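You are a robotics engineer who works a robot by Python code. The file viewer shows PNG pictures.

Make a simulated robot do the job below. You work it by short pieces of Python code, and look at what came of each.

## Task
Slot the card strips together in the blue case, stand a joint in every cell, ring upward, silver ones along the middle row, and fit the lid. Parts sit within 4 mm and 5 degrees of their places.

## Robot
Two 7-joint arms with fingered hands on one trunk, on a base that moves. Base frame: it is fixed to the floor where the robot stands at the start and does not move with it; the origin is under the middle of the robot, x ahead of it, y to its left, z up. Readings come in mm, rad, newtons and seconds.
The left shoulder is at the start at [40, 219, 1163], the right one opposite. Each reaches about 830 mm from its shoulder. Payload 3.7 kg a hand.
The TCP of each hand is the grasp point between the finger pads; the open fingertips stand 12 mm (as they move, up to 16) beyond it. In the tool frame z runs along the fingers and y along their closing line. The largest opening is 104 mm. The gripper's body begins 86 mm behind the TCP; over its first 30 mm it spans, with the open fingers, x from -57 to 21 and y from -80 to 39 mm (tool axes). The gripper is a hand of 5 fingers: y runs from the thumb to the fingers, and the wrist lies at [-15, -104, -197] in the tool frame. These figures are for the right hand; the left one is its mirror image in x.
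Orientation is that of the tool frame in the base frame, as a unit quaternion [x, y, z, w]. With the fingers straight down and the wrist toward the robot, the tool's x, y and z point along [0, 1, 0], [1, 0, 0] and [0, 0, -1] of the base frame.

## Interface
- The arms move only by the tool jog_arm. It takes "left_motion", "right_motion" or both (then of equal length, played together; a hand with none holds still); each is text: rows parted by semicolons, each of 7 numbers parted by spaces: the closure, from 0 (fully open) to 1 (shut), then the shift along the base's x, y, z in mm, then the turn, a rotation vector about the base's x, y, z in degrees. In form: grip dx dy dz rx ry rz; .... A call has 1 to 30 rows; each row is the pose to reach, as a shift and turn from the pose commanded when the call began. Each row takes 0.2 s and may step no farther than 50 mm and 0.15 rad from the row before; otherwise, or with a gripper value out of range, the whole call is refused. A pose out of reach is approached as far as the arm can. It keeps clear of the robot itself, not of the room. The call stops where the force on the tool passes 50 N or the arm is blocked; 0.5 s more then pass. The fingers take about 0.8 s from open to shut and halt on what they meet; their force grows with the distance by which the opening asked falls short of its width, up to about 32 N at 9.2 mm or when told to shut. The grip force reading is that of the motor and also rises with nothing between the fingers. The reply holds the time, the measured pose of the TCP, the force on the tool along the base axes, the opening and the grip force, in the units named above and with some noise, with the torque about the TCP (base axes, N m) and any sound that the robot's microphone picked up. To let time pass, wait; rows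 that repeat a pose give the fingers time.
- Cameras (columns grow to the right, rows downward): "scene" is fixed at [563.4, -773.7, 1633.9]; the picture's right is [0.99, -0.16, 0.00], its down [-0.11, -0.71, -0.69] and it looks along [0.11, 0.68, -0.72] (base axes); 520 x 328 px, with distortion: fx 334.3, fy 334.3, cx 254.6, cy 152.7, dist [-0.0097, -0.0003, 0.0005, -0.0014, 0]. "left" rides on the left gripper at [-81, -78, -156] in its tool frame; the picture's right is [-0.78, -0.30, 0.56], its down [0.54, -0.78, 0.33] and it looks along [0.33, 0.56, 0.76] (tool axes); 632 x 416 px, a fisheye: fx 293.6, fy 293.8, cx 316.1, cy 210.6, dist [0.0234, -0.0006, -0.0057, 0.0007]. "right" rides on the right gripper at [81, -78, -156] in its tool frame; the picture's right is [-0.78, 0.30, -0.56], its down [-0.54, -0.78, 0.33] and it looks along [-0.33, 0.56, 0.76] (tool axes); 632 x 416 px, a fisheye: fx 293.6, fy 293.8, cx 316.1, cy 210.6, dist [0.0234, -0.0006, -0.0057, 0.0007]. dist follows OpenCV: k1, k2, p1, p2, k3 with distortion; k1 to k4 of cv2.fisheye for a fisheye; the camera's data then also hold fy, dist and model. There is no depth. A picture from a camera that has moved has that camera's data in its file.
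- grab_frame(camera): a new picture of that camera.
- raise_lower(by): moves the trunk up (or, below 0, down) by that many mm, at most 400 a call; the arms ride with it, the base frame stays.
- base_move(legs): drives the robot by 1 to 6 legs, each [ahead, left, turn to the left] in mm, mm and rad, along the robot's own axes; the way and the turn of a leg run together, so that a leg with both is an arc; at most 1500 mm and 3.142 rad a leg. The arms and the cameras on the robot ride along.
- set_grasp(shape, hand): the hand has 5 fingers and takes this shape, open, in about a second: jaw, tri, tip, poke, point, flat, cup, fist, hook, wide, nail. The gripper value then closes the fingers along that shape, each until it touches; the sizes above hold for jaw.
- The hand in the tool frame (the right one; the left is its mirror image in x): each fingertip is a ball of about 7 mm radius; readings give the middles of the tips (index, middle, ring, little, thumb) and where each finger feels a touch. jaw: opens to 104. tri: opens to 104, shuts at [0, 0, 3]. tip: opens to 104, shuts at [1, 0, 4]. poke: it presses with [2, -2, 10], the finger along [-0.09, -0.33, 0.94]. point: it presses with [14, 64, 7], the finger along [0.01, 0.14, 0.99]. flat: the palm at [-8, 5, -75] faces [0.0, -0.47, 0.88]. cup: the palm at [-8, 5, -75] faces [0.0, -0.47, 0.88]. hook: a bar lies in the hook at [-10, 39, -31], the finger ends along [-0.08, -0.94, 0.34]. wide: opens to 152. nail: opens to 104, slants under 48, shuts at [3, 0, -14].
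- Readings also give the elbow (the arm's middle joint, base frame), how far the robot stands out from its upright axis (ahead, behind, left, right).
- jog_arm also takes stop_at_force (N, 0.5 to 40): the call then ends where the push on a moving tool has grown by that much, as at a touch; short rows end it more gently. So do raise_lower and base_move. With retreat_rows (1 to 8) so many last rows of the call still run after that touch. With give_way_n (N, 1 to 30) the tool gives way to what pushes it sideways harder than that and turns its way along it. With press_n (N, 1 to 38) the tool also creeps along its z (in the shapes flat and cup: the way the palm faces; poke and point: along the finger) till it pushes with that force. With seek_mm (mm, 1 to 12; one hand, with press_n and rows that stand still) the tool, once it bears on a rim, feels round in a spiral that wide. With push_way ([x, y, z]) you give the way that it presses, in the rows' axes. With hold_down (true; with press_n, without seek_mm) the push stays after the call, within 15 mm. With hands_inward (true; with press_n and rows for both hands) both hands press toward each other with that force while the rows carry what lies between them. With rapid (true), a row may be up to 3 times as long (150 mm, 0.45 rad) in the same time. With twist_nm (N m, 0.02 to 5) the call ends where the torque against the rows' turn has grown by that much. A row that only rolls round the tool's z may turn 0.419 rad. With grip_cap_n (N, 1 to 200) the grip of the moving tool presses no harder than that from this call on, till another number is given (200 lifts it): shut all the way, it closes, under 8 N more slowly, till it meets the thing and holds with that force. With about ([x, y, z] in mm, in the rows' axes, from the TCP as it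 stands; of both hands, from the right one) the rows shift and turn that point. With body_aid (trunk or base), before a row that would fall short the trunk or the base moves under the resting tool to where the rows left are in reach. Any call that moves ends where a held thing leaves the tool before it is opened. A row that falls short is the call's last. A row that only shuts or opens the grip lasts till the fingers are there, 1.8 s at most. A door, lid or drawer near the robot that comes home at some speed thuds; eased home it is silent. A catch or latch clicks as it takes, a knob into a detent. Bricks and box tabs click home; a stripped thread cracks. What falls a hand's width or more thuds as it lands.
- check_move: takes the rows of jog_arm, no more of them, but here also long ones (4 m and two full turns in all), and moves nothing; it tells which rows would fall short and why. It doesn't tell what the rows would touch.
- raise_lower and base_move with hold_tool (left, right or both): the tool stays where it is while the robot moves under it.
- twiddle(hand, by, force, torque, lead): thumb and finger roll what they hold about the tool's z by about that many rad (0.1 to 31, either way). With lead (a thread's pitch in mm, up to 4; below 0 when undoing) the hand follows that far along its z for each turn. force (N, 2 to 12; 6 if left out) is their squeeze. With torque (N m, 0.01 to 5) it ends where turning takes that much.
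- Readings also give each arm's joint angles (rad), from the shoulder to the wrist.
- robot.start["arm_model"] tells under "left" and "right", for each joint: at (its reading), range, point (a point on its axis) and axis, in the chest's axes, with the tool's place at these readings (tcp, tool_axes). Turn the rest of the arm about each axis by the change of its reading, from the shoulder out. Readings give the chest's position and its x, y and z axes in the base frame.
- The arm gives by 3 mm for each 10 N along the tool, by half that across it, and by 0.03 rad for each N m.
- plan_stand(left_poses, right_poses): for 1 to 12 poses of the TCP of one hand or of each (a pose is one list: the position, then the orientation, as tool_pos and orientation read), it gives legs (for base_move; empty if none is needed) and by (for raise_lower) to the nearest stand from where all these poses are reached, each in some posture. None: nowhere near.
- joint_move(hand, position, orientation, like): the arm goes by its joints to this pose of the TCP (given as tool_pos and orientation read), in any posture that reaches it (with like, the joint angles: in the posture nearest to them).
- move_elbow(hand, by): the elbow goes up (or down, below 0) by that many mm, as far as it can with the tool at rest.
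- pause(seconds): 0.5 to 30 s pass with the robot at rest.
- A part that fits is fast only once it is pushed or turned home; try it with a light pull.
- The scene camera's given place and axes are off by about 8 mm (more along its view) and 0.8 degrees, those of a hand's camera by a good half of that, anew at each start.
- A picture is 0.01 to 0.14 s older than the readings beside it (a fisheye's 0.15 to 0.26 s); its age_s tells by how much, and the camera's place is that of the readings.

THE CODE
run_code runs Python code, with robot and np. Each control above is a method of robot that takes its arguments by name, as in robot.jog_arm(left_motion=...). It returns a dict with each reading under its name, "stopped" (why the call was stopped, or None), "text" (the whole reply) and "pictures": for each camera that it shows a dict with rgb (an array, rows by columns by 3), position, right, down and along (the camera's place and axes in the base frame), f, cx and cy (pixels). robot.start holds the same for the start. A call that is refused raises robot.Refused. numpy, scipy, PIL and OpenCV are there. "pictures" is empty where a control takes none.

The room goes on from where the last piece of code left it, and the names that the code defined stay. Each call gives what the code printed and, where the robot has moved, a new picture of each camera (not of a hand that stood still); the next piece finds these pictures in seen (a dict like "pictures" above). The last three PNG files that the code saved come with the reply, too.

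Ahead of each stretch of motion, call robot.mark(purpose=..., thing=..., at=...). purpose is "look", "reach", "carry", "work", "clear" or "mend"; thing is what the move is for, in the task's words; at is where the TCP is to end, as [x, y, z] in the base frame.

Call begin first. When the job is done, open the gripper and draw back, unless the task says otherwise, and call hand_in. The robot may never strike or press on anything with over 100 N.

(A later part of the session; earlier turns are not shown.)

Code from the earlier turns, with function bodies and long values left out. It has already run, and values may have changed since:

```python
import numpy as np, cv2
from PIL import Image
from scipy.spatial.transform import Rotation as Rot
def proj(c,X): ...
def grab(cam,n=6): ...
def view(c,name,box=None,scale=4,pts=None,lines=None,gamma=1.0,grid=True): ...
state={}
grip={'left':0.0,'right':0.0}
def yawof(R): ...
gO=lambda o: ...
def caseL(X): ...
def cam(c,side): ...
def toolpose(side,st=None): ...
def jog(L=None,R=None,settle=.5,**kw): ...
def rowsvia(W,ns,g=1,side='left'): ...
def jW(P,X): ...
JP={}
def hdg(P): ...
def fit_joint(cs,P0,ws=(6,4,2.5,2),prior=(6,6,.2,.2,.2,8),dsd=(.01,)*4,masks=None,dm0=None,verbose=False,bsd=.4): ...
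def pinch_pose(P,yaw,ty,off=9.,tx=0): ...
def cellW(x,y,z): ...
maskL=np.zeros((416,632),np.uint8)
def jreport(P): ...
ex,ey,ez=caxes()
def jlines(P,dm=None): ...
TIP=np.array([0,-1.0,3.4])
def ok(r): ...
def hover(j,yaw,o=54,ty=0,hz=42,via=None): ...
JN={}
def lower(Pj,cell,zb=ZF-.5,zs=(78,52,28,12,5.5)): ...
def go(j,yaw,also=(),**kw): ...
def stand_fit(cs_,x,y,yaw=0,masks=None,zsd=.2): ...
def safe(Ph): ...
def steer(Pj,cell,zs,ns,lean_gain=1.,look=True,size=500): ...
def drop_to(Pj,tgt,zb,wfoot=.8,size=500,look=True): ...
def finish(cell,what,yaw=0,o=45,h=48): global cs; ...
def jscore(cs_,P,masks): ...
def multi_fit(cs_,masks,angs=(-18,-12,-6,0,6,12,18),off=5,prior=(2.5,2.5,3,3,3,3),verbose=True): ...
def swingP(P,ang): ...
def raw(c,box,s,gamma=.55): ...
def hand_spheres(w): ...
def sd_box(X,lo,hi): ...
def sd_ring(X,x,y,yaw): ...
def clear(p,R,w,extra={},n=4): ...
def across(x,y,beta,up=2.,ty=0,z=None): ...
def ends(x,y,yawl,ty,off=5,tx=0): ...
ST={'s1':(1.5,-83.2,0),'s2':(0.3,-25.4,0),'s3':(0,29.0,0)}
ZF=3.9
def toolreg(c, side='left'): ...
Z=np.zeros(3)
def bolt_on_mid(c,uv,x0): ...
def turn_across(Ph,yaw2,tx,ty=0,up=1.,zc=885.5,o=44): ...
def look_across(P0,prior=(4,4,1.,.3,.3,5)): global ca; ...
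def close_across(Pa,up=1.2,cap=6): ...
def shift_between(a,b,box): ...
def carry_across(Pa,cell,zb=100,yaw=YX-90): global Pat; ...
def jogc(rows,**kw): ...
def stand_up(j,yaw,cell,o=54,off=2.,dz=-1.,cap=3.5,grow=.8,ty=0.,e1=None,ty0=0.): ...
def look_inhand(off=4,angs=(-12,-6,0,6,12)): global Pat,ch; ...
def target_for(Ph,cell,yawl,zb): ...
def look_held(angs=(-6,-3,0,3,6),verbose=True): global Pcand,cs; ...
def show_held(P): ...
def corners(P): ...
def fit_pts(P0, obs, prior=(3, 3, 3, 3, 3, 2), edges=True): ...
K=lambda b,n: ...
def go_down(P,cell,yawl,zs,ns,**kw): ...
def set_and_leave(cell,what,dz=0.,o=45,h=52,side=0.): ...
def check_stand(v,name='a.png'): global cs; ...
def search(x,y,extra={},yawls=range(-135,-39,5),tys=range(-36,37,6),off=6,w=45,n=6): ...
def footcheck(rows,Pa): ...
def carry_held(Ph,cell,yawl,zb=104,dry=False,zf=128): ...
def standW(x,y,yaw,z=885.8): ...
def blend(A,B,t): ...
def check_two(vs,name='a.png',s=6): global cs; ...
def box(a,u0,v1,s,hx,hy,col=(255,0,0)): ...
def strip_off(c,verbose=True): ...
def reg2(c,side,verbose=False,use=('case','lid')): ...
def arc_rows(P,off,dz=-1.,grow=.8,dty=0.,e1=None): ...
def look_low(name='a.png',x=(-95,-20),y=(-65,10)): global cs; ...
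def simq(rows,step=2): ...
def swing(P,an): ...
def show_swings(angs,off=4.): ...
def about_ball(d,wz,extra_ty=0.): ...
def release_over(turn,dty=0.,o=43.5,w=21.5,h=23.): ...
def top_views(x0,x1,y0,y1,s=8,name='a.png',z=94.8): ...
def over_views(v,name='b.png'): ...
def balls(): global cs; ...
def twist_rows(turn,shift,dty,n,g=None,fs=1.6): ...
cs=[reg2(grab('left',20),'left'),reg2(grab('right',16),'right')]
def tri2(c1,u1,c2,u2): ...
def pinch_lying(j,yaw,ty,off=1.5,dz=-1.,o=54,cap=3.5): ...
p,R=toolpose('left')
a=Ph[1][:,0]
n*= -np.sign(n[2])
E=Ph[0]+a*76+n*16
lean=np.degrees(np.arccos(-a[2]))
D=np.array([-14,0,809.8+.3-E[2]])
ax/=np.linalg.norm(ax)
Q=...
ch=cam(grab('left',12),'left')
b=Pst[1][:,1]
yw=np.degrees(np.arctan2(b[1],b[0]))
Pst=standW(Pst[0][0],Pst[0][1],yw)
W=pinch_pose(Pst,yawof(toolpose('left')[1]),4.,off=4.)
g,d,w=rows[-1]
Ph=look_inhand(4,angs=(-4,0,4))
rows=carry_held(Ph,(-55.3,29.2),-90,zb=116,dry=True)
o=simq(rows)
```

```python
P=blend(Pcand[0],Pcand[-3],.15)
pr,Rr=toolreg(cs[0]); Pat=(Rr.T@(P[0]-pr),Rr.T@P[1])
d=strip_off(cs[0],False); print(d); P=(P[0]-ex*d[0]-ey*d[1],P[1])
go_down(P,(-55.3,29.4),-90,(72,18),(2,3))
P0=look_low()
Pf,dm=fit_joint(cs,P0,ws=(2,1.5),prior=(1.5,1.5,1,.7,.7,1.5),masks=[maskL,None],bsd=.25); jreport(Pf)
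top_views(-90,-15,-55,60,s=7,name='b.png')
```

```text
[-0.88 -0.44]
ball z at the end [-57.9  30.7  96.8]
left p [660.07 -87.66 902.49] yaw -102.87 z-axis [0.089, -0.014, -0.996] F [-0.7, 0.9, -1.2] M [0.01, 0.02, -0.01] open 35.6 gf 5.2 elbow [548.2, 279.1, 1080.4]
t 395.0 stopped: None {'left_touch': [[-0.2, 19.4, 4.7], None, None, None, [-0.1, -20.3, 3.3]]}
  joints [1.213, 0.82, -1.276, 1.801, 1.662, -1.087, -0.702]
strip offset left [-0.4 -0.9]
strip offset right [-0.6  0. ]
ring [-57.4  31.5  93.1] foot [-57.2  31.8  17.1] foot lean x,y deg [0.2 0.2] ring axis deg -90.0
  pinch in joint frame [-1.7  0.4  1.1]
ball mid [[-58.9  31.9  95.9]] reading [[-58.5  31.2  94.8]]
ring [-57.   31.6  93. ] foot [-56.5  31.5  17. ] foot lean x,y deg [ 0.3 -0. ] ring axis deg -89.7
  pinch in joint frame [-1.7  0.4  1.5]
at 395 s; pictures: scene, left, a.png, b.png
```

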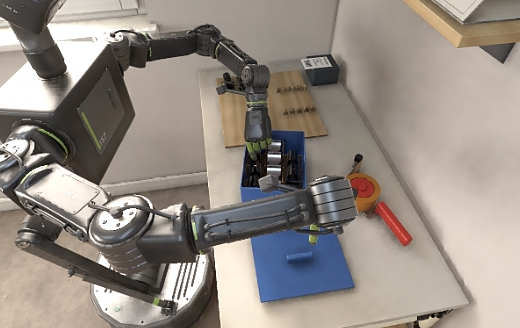

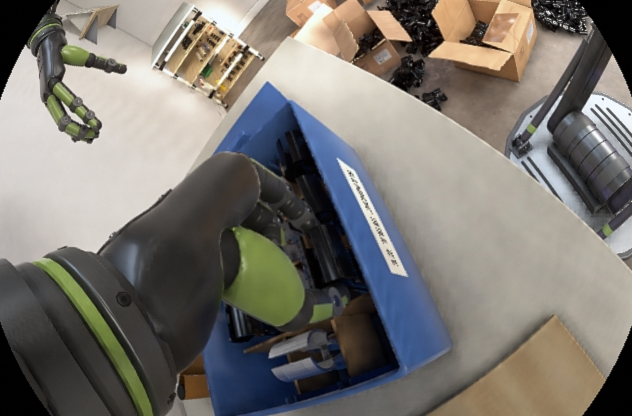

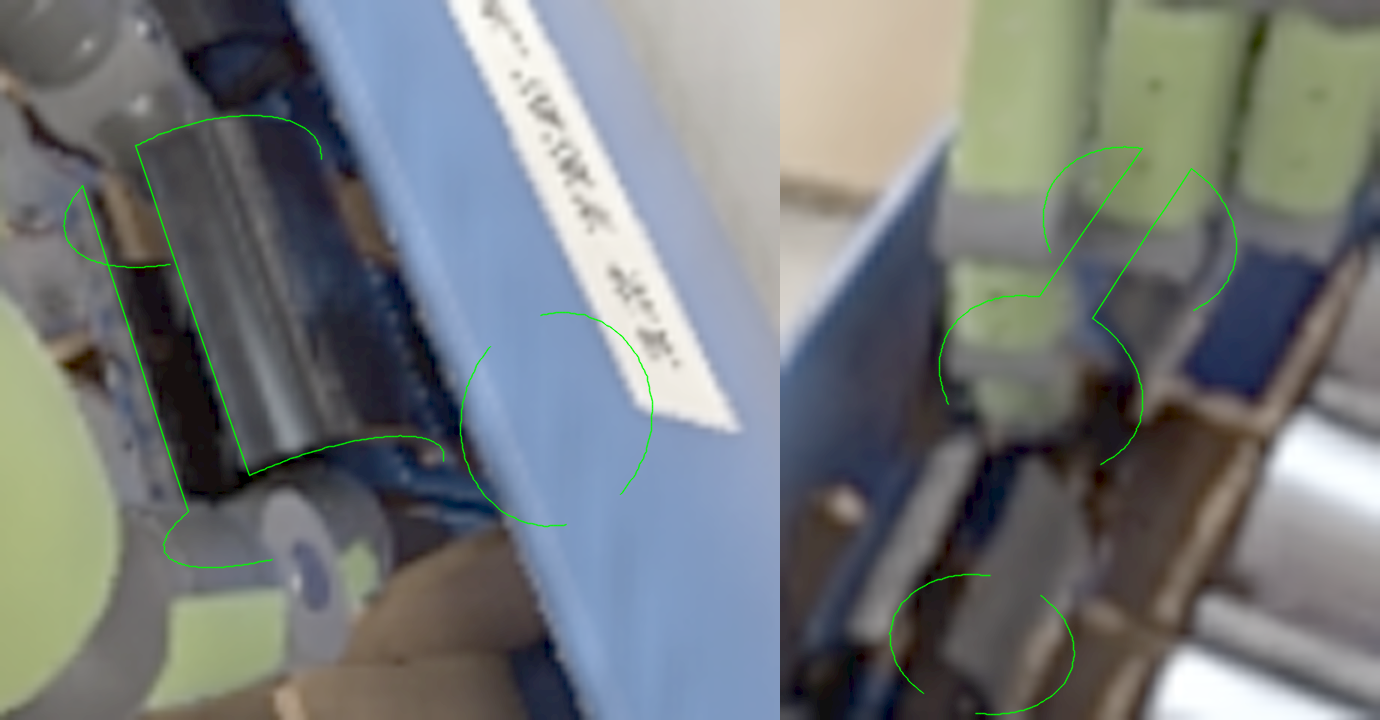

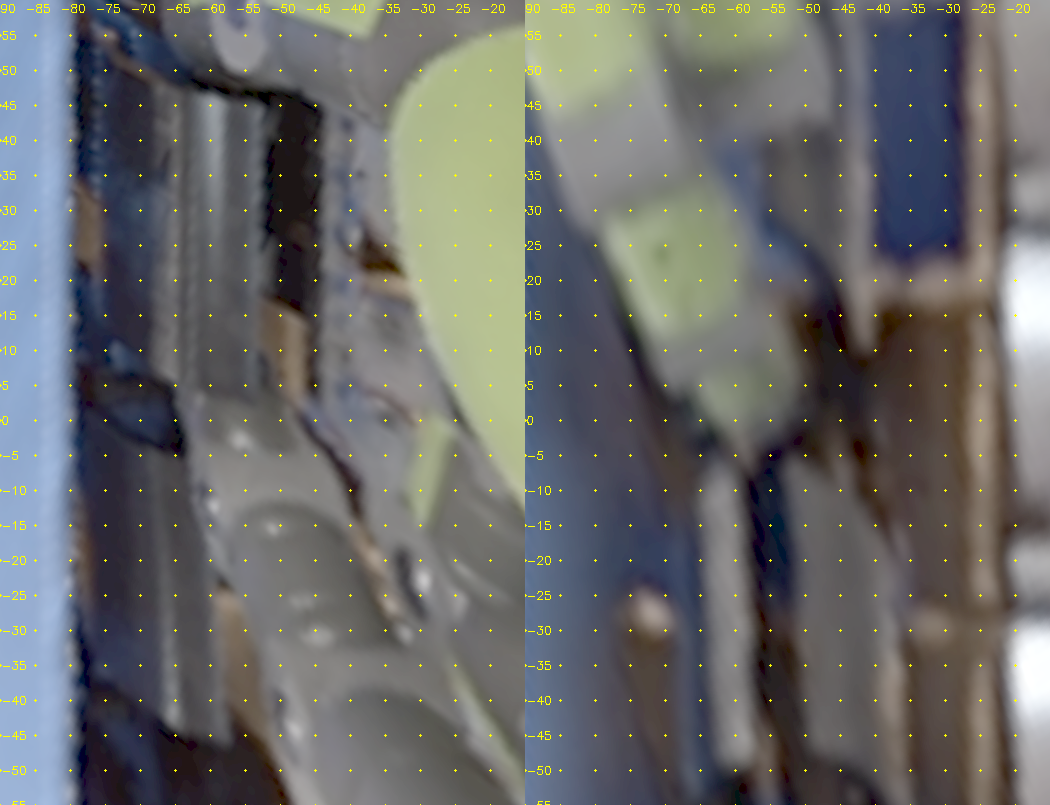

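```python
d=ex*(1.8)+ey*(-2.1)
r=jog([(1.0,d*.7+[0,0,-4],Z),(1.0,d+[0,0,-10.5],Z),(1.0,d+[0,0,-14.3],Z)],stop_at_force=4,settle=.4)
P0=look_low()
Pf,dm=fit_joint(cs,P0,ws=(2,1.5),prior=(1.5,1.5,1,.7,.7,1.5),masks=[maskL,None],bsd=.25); jreport(Pf)
top_views(-90,-15,-55,60,s=7,name='b.png')
```

```text
left p [661.23 -89.68 888.94] yaw -102.94 z-axis [0.089, -0.014, -0.996] F [-0.3, 1.4, -0.3] M [0.06, -0.01, 0.03] open 35.6 gf 5.8 elbow [547.7, 277.1, 1077.1]
t 395.9 stopped: None {'left_touch': [[-0.3, 20.1, 3.6], None, None, None, [-0.2, -19.6, 3.8]]}
strip offset left [0. 0.]
strip offset right [-0.5  0. ]
ring [-55.4  28.7  80.3] foot [-54.8  28.4   4.3] foot lean x,y deg [ 0.4 -0.3] ring axis deg -90.1
  pinch in joint frame [-1.  -0.7  1.6]
ball mid [[-56.8  29.1  83.1]] reading [[-56.9  29.4  81.2]]
ring [-55.3  28.9  79.8] foot [-54.6  28.8   3.8] foot lean x,y deg [ 0.5 -0.1] ring axis deg -90.7
  pinch in joint frame [-1.5 -0.6  1.6]
at 396 s; pictures: scene, left, a.png, b.png
```

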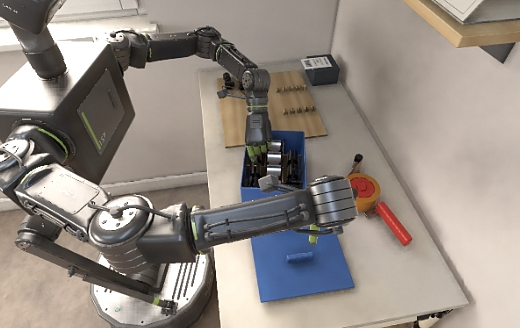

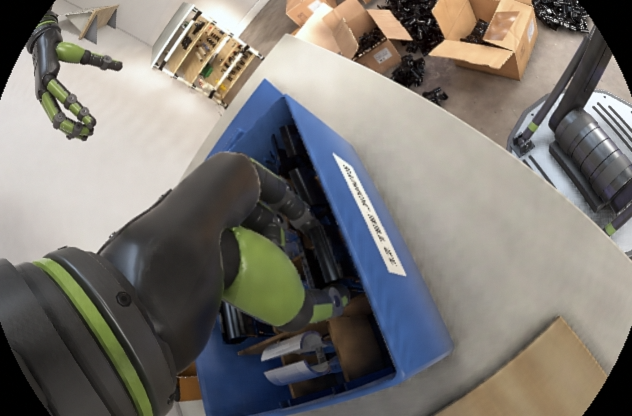

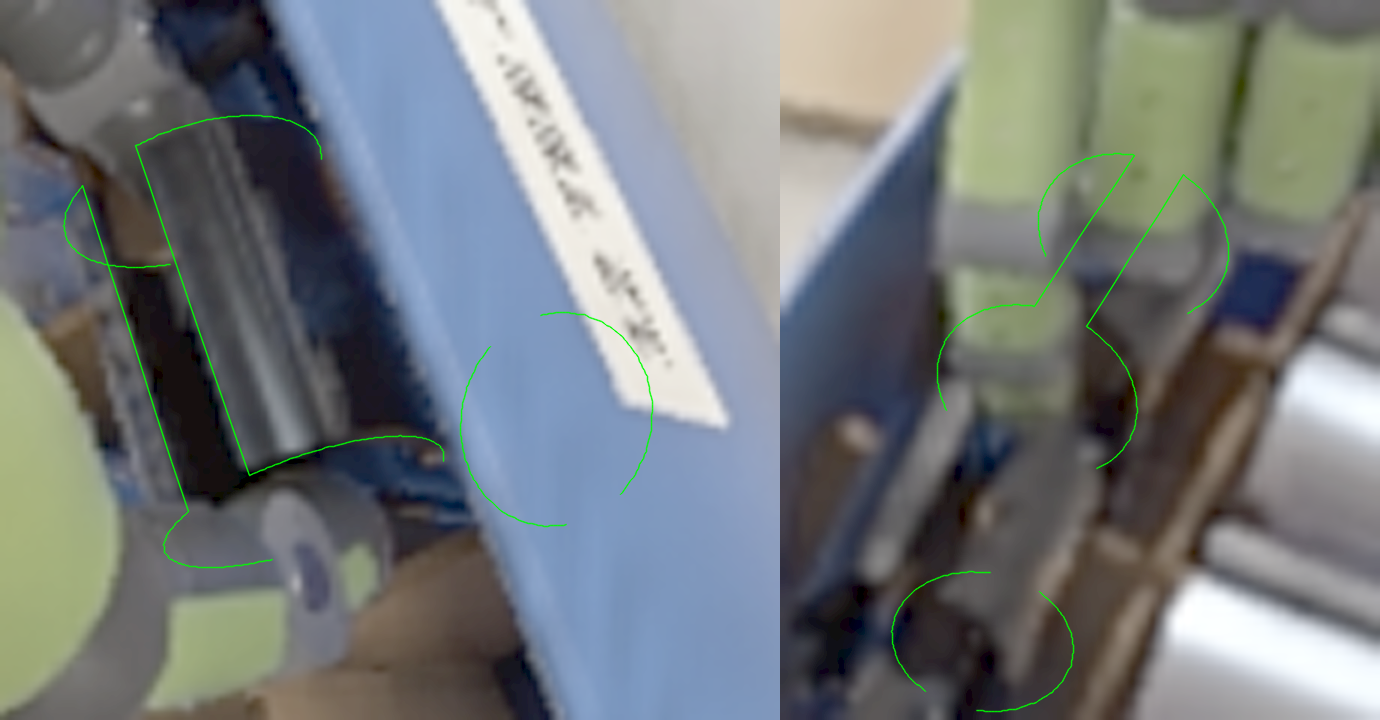

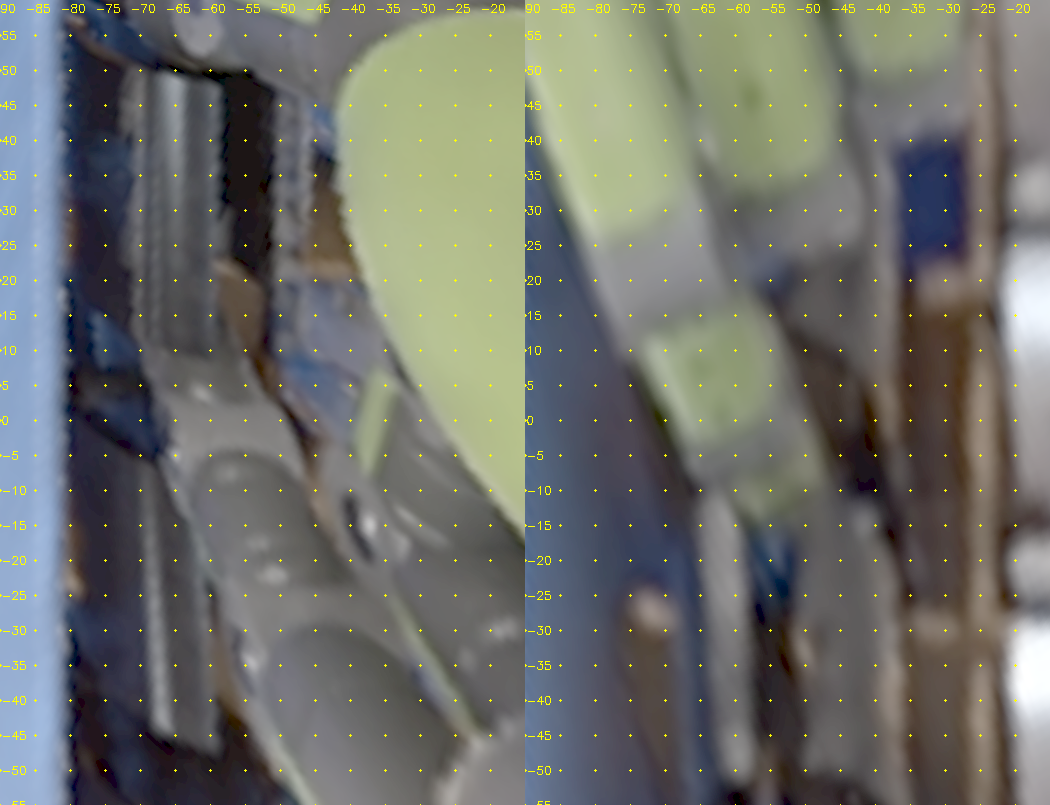

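```python
set_and_leave((-55,29),'black',dz=-.8,o=43,h=54,side=-1.3)
cs=[reg2(grab('left',20),'left'),reg2(grab('right',20),'right')]
top_views(-90,-15,-110,60,s=6,name='b.png')
```

```text
left p [662.18 -88.26 943.29] yaw -102.90 z-axis [0.088, -0.014, -0.996] F [-0.4, 0.5, 0.0] M [0.01, -0.04, 0.0] open 45.3 gf 0.1 elbow [554.7, 274.9, 1103.7]
t 397.6 stopped: None {}
  joints [1.285, 0.813, -1.246, 1.801, 1.71, -1.152, -0.67]
strip offset left [-0.1 -0.5]
strip offset right [-0.5 -0.2]
at 398 s; pictures: scene, left, b.png
```

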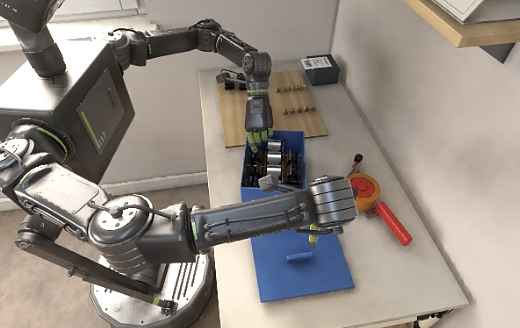

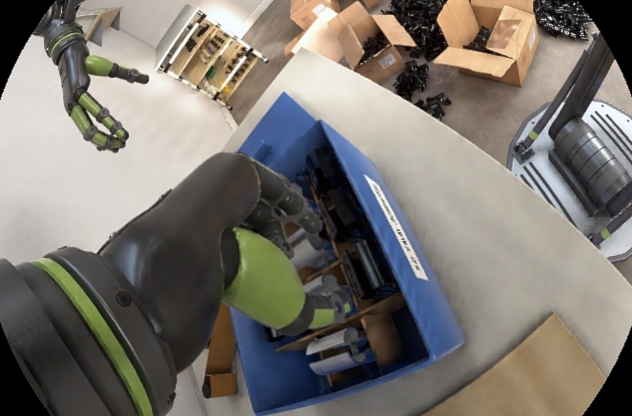

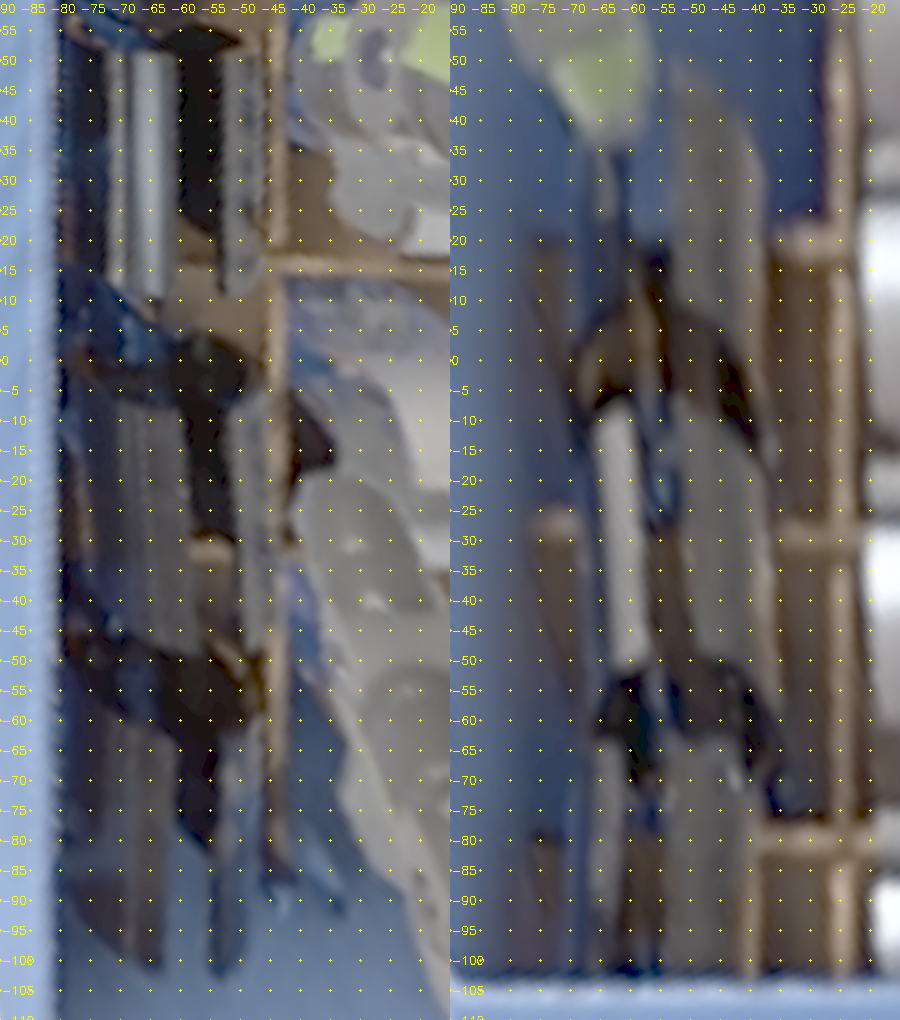

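```python
ST['b3']=(-54.4,-28.9,93.3); ST['cA']=(-57.3,-83.2,88.5)
pr,Rr=toolreg(cs[0]); bm=caseL(pr+Rr@TIP).ravel(); print(bm,state['left_fingertips'])
tgt=np.array([-56.8,30.3+1.2,79.9+6.]); d=ex*(tgt[0]-bm[0])+ey*(tgt[1]-bm[1]); dz=tgt[2]-bm[2]; g=grip['left']
p,R=toolpose('left'); robot.mark(purpose='mend',thing='black joint',at=[float(a) for a in p+d+[0,0,dz]])
jogc([(g,d*min(1,f*2.5)+[0,0,dz*f],Z) for f in(.16,.46,.74,.92,1.)]+[(1.0,d+[0,0,dz],Z)],grip_cap_n=6,settle=.3)
cs=[reg2(grab('left',16),'left'),reg2(grab('right',12),'right')]; pr,Rr=toolreg(cs[0]); print('ball mid',caseL(pr+Rr@TIP).round(1))
top_views(-90,-15,-55,60,s=7,name='b.png')
```

```text
[-55.84  30.22 136.54] [[0.1, 29.8, 4.5], [8.9, -2.8, -48.2], [25.3, -6.2, -57.9], [37.1, -6.5, -63.8], [-0.5, -31.0, 3.2]]
left p [661.92 -85.21 892.91] yaw -102.94 z-axis [0.09, -0.014, -0.996] F [0.1, 0.6, 0.4] M [0.02, -0.01, 0.03] open 36.2 gf 5.7 elbow [545.8, 278.1, 1077.0]
t 400.0 stopped: None {'left_touch': [[-0.1, 19.9, 4.4], None, None, None, [-0.4, -19.9, 2.7]]}
  joints [1.182, 0.817, -1.276, 1.784, 1.648, -1.072, -0.728]
strip offset left [-0.2 -0.6]
strip offset right [-0.6  0. ]
ball mid [[-57.3  33.   85.2]]
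at 400 s; pictures: scene, left, b.png
```

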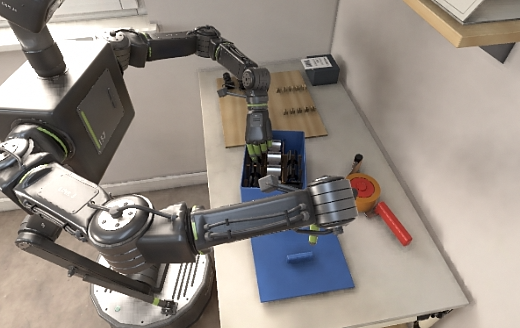

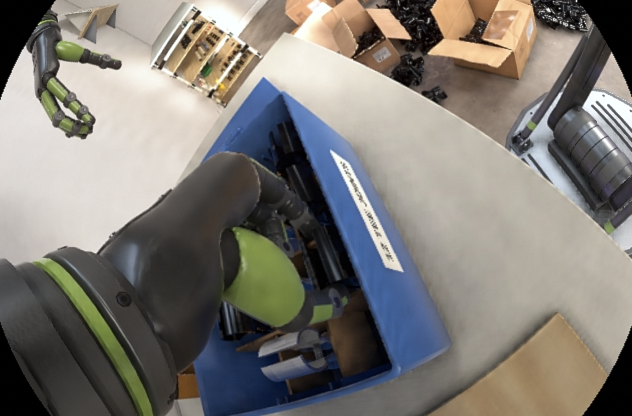

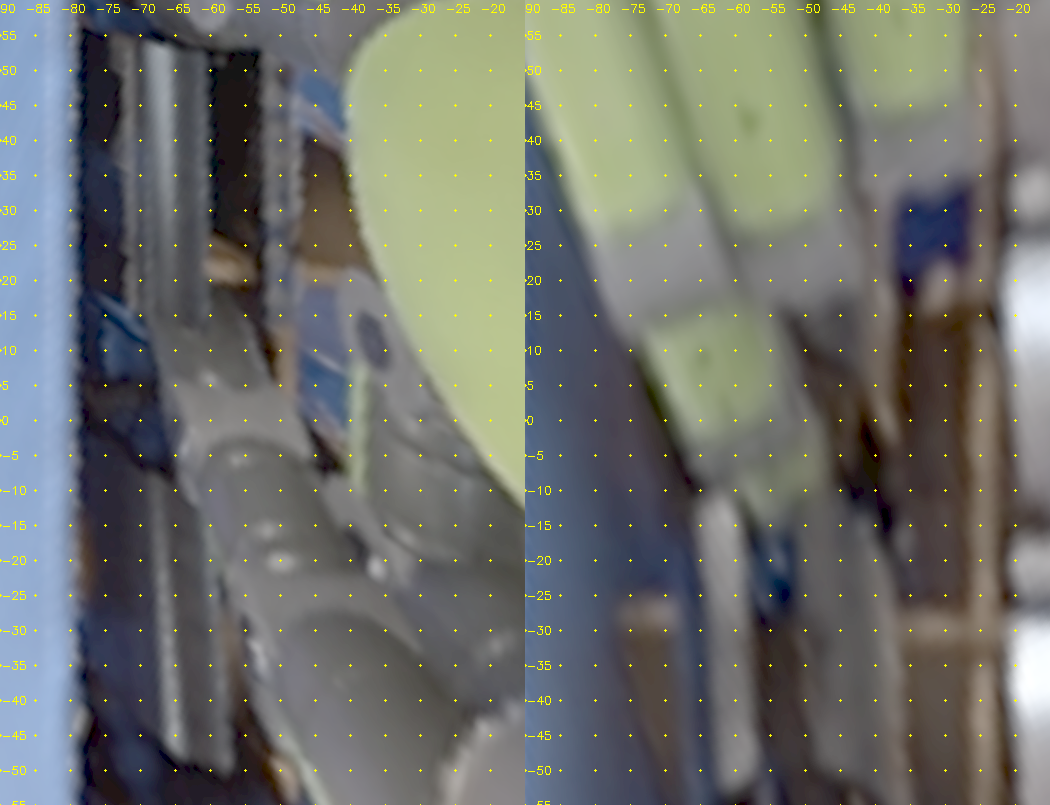

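```python
d=ex*1.7+ey*(-3.5)
jogc([(1.0,np.array([0,0,3.]),Z),(1.0,d*.7+[0,0,3.3],Z),(1.0,d+[0,0,3.3],Z)],settle=.5)
cs=[reg2(grab('left',16),'left'),reg2(grab('right',12),'right')]; pr,Rr=toolreg(cs[0]); print('ball mid',caseL(pr+Rr@TIP).round(1))
top_views(-90,-15,-55,60,s=7,name='b.png',z=98)
```

```text
left p [662.22 -92.25 895.49] yaw -102.98 z-axis [0.088, -0.012, -0.996] F [1.0, 0.0, -2.2] M [0.01, 0.0, 0.01] open 34.9 gf 6.4 elbow [551.2, 274.2, 1077.1]
t 401.1 stopped: None {'left_touch': [[-0.1, 20.4, 3.7], None, None, None, [-0.1, -20.3, 3.2]]}
  joints [1.192, 0.801, -1.274, 1.778, 1.644, -1.079, -0.714]
strip offset left [ 0.  -0.8]
strip offset right [-0.6  0. ]
ball mid [[-55.8  28.2  88.9]]
at 401 s; pictures: scene, left, b.png
```

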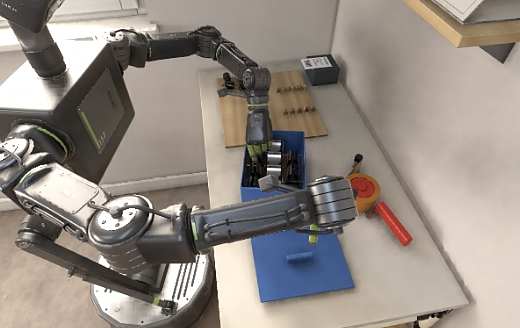

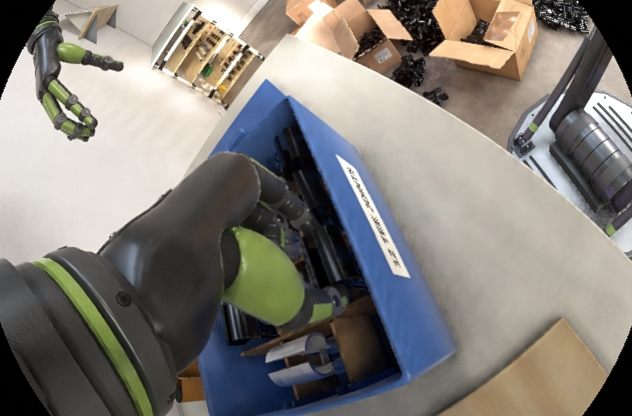

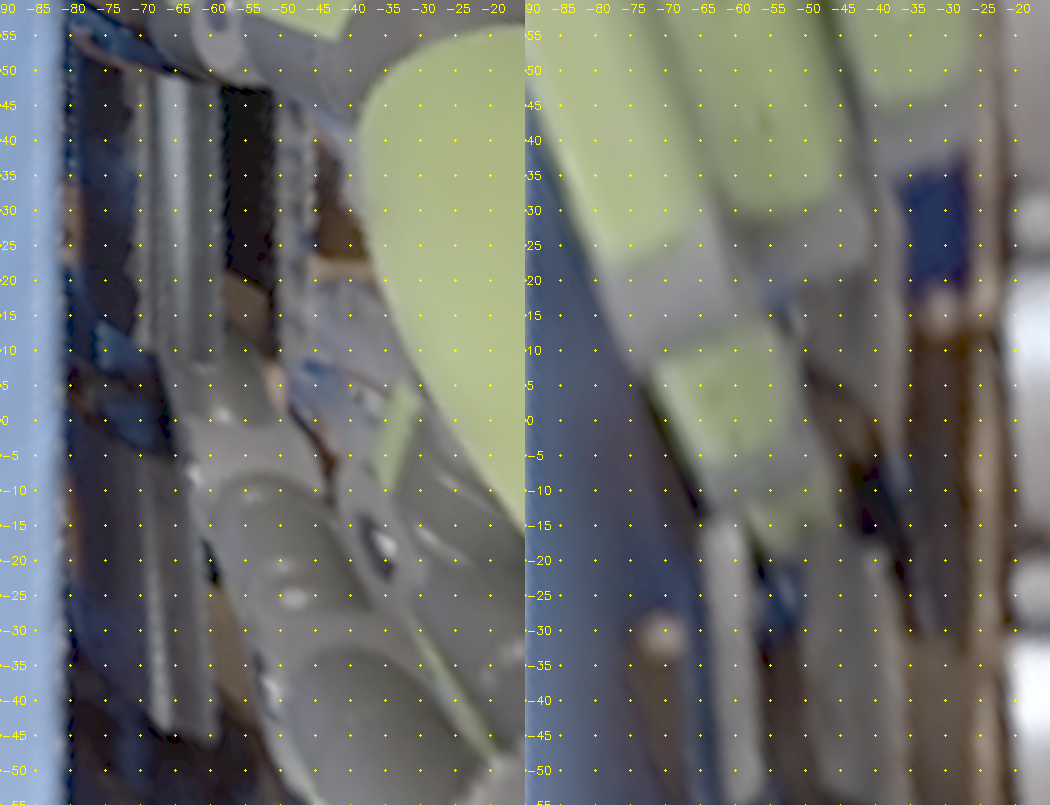

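```python
d=ex*(-.3)+ey*1.3; p,R=toolpose('left'); robot.mark(purpose='clear',thing='black joint',at=[float(a) for a in p+d+[0,0,52]])
rows=[(1.0,d+[0,0,-.6],Z),(1.0,d+[0,0,-.6],Z),(gO(41.3),d+[0,0,-.6],Z),(gO(41.3),d+[0,0,6],Z),(gO(41.3),d+[0,0,24],Z),(gO(47),d+[0,0,52],Z)]
jogc(rows,settle=.5)
cs=[reg2(grab('left',20),'left'),reg2(grab('right',20),'right')]
top_views(-90,-15,-110,60,s=6,name='b.png')
```

```text
left p [663.67 -90.81 948.85] yaw -102.83 z-axis [0.091, -0.014, -0.996] F [1.4, 0.2, 0.8] M [0.03, 0.02, -0.01] open 46.3 gf 0.1 elbow [557.2, 269.1, 1099.1]
t 403.2 stopped: None {}
  joints [1.276, 0.806, -1.218, 1.801, 1.702, -1.175, -0.661]
strip offset left [ 0.2 -0.6]
strip offset right [-0.6  0. ]
at 403 s; pictures: scene, left, b.png
```

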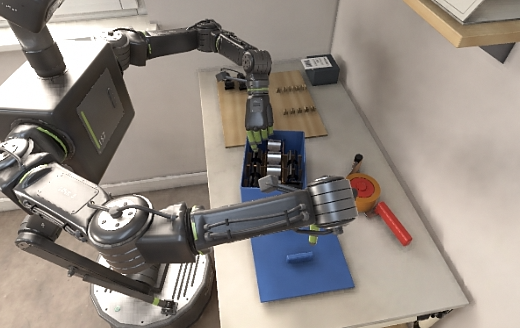

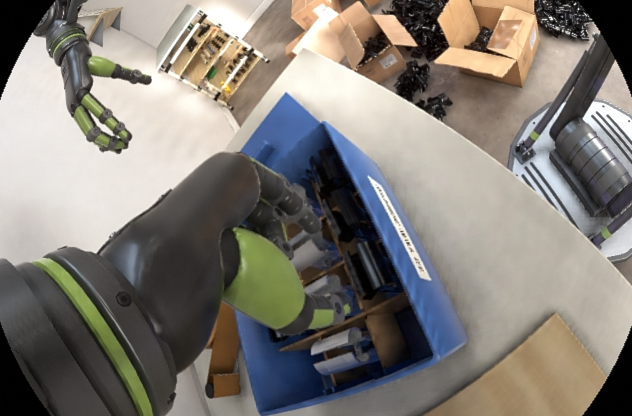

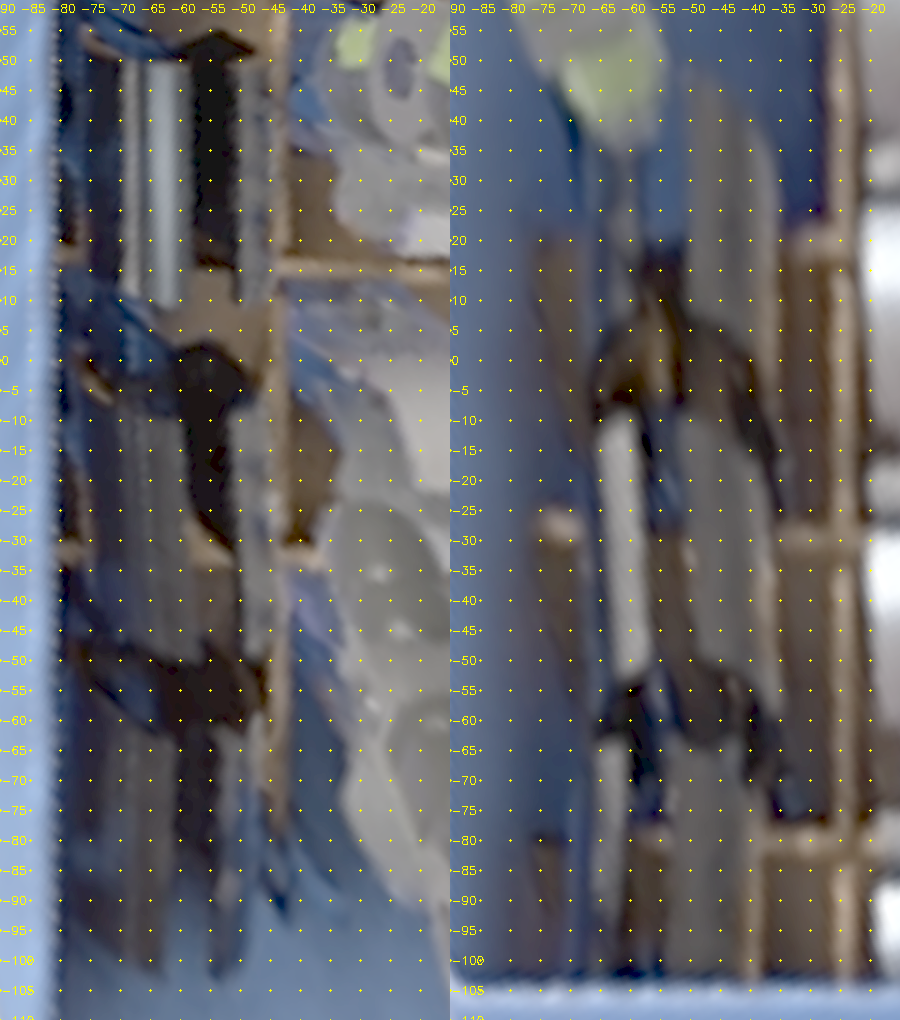

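```python
ST['b3']=(-54.3,-29.8,93.3); ST['b4']=(-54.7,29.1,90)
o=simq(hover(5,hdg(JP[5])-90,ty=20,o=50)); print(o[:,2].round(2))
if o[:,2].max()<-.45:
    go(5,hdg(JP[5])-90,ty=20,o=50); print(state['left_joint angles'])
```

```text
q4 1.84 q6 range -1.15 -0.99 err 0.0 wrist y max 293.0 end [ 1.02  1.69 -1.42  2.02  0.66 -0.99  0.96]
[-1.15 -1.12 -1.1  -1.08 -1.07 -1.05 -1.04 -1.03 -1.03 -1.03 -1.04 -1.06 -1.09 -1.11 -1.03 -0.99]
left p [680.99 357.33 869.52] yaw 4.12 z-axis [-0.027, 0.338, -0.941] F [-0.3, -0.4, -0.5] M [-0.03, 0.02, 0.03] open 48.1 gf 0.0 elbow [347.4, 434.3, 1177.4]
t 407.4 stopped: None {}
[(60, 0.19)] v [-2.19  1.02 -0.02 -0.   -0.01  0.03] bloom -0.39
5 [680.2 357.6 826. ] 94.5
[0.951, 1.71, -1.361, 2.028, 0.667, -0.967, 0.96]
at 407 s; pictures: scene, left, a.png
```

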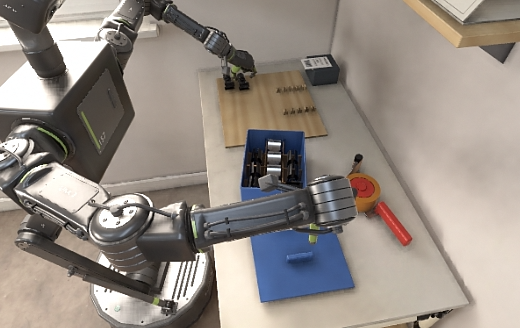

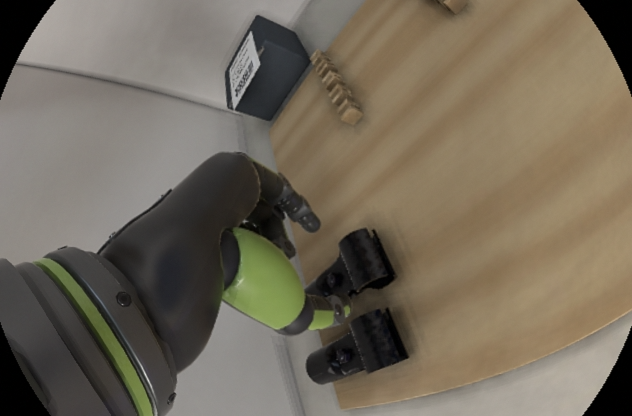

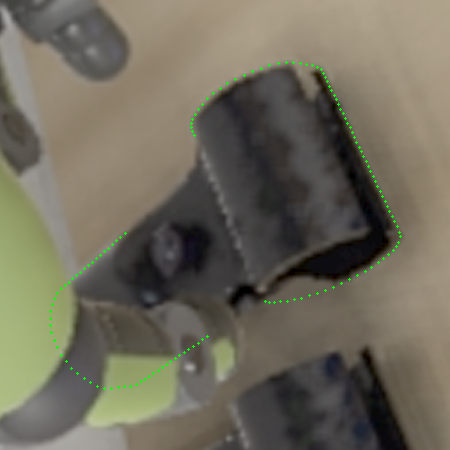

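```python
JP[5]=JN[5]; P_=JP[5]; JP[5]=(P_[0]+np.array([1.2,.1,0]),P_[1])
pinch_lying(5,hdg(JP[5])-90,20,o=50)
robot.mark(purpose='carry',thing='black joint',at=[float(a) for a in cellW(55.3,82.7,88)])
rows=arc_rows(JP[5],1.5,dty=10.,grow=-.3); simq(rows)
jogc(rows,settle=.5); Ph=look_inhand(3.5,angs=(-6,0,6,12))
```

```text
left p [683.9  353.74 828.39] yaw 4.61 z-axis [-0.03, 0.338, -0.941] F [0.3, 0.2, 0.2] M [0.01, -0.01, 0.01] open 36.4 gf 3.8 elbow [366.0, 429.5, 1164.5]
t 409.9 stopped: None {'left_touch': [[-1.8, 20.6, 4.0], None, None, None, [0.2, -20.4, 3.2]]}
  joints [0.895, 1.642, -1.417, 1.977, 0.548, -0.932, 1.08]
q4 1.91 q6 range -1.01 -0.91 err 0.0 wrist y max 352.0 end [ 0.93  1.79 -1.35  1.91  0.64 -0.91  0.8 ]
left p [677.6  444.91 889.94] yaw 4.68 z-axis [-0.04, 0.5, -0.865] F [0.1, 1.0, 2.6] M [0.0, 0.02, -0.05] open 36.4 gf 3.1 elbow [326.4, 433.4, 1188.6]
t 411.9 stopped: None {'left_touch': [[0.4, 20.2, 3.2], None, None, None, [0.5, -20.1, 3.1]]}
  joints [1.018, 1.791, -1.431, 1.923, 0.628, -0.93, 0.792]
[(-6, np.float64(-5.0), 35), (0, np.float64(0.6), 41), (6, np.float64(7.1), 93), (12, np.float64(7.6), 92)]
pinch in joint frame [-2.4 -0.9  1. ] lean (swing, along closing) [ 7.1 -0.5] ring [677.2 447.9 884.7]
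at 412 s; pictures: scene, left, c.png
```

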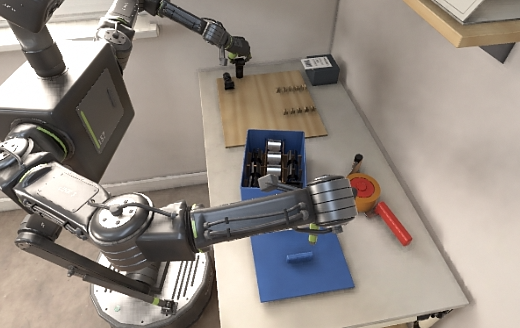

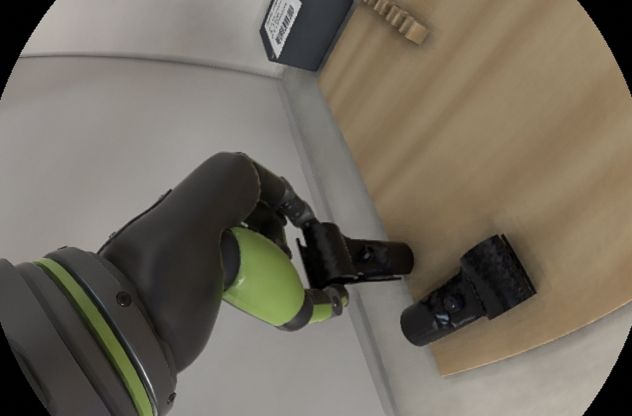

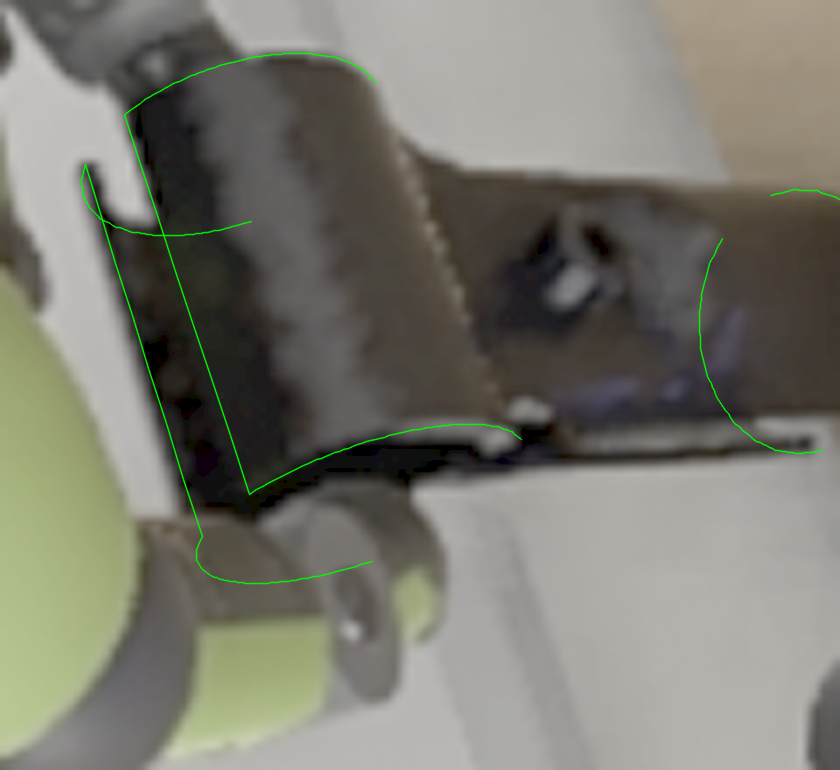

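```python
def show_held(P):
    bx0=(285,205,425,325); a=view(cs[0],'a.png',bx0,6,gamma=.5,lines=jlines(P),grid=False); b=raw(cs[0],bx0,6,.5)
    uv=proj(cs[1],P[0]+P[1][:,0]*35)[0]; bx=[int(uv[0]-38),int(max(0,uv[1]-42))]; bx+=[bx[0]+77,bx[1]+77]
    c=view(cs[1],'b.png',bx,10,gamma=.5,lines=jlines(P),grid=False); d=raw(cs[1],bx,10,.5)
    pad=lambda x:np.pad(x,((0,770-x.shape[0]),(0,840-x.shape[1]),(0,0)))
    im=np.vstack([np.hstack([pad(a),pad(b)]),np.hstack([pad(c),pad(d)])])
    Image.fromarray(cv2.resize(im,None,fx=.8,fy=.8,interpolation=cv2.INTER_AREA)).save('a.png'); import os; os.remove('b.png')
for yl in(-44,-40,-36): print(yl,clear(*target_for(Ph,(55,82.3),yl,ZF)[0],41.5,n=4))
rows=carry_held(Ph,(55,82.3),-39,zb=116,dry=True); o=simq(rows)
if o[:,2].max()<-.45 and o[:,4].max()<1 and o[:,5].max()<490:
    robot.mark(purpose='carry',thing='black joint',at=[float(a) for a in target_for(Ph,(55,82.3),-39,ZF)[0][0]])
    P=carry_held(Ph,(55,82.3),-39,zb=116)
```

```text
-44 [(-1.2, 'rib+y1', 'thumb0'), (0.8, 'b1', 'index0'), (2.5, 'wall+y', 'thumb0'), (4.2, 's4', 'thumb0')]
-40 [(0.2, 'rib+y1', 'thumb0'), (2.2, 's4', 'thumb0'), (2.8, 'b1', 'index0'), (3.8, 'wall+x', 'index0')]
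-36 [(0.3, 's4', 'thumb0'), (1.7, 'rib+y1', 'thumb0'), (1.8, 'wall+x', 'index0'), (4.8, 'b1', 'index0')]
rows 18 foot clearance (15.4, 'wall+y') hand [(2.0, 's4', 'thumb0'), (2.1, 'rib+y1', 'thumb0'), (3.0, 'b1', 'index0')]
q4 1.82 q6 range -1.39 -0.96 err 0.0 wrist y max 351.0 end [ 1.35  0.72 -1.19  1.82  0.9  -1.33  0.24]
rows 18 foot clearance (15.4, 'wall+y') hand [(2.0, 's4', 'thumb0'), (2.1, 'rib+y1', 'thumb0'), (3.0, 'b1', 'index0')]
left p [ 779.95  -65.3  1002.42] yaw -52.59 z-axis [0.315, 0.232, -0.92] F [-0.2, -0.9, -1.8] M [0.01, -0.03, 0.05] open 34.3 gf 5.7 elbow [571.2, 253.7, 1114.7]
t 416.6 stopped: None {'left_touch': [[0.7, 20.0, 4.5], None, None, None, [0.7, -19.4, 3.1]]}
  joints [1.351, 0.728, -1.178, 1.833, 0.904, -1.346, 0.248]
as held:
ring [ 53.8  80.7 192.8] foot [ 53.6  80.8 116.8] foot lean x,y deg [-0.2  0.1] ring axis deg -38.9
  pinch in joint frame [-2.2 -0.5  0.6]
[(60, -6, -4.5), (74, -3, -1.5), (125, 0, 1.3), (134, 3, 2.4), (108, 6, 4.2)]
best:
ring [ 53.5  80.8 192.8] foot [ 55.2  83.4 116.8] foot lean x,y deg [1.3 2. ] ring axis deg -38.9
  pinch in joint frame [-2.2 -0.2  0.3]
at 417 s; pictures: scene, left, a.png
```

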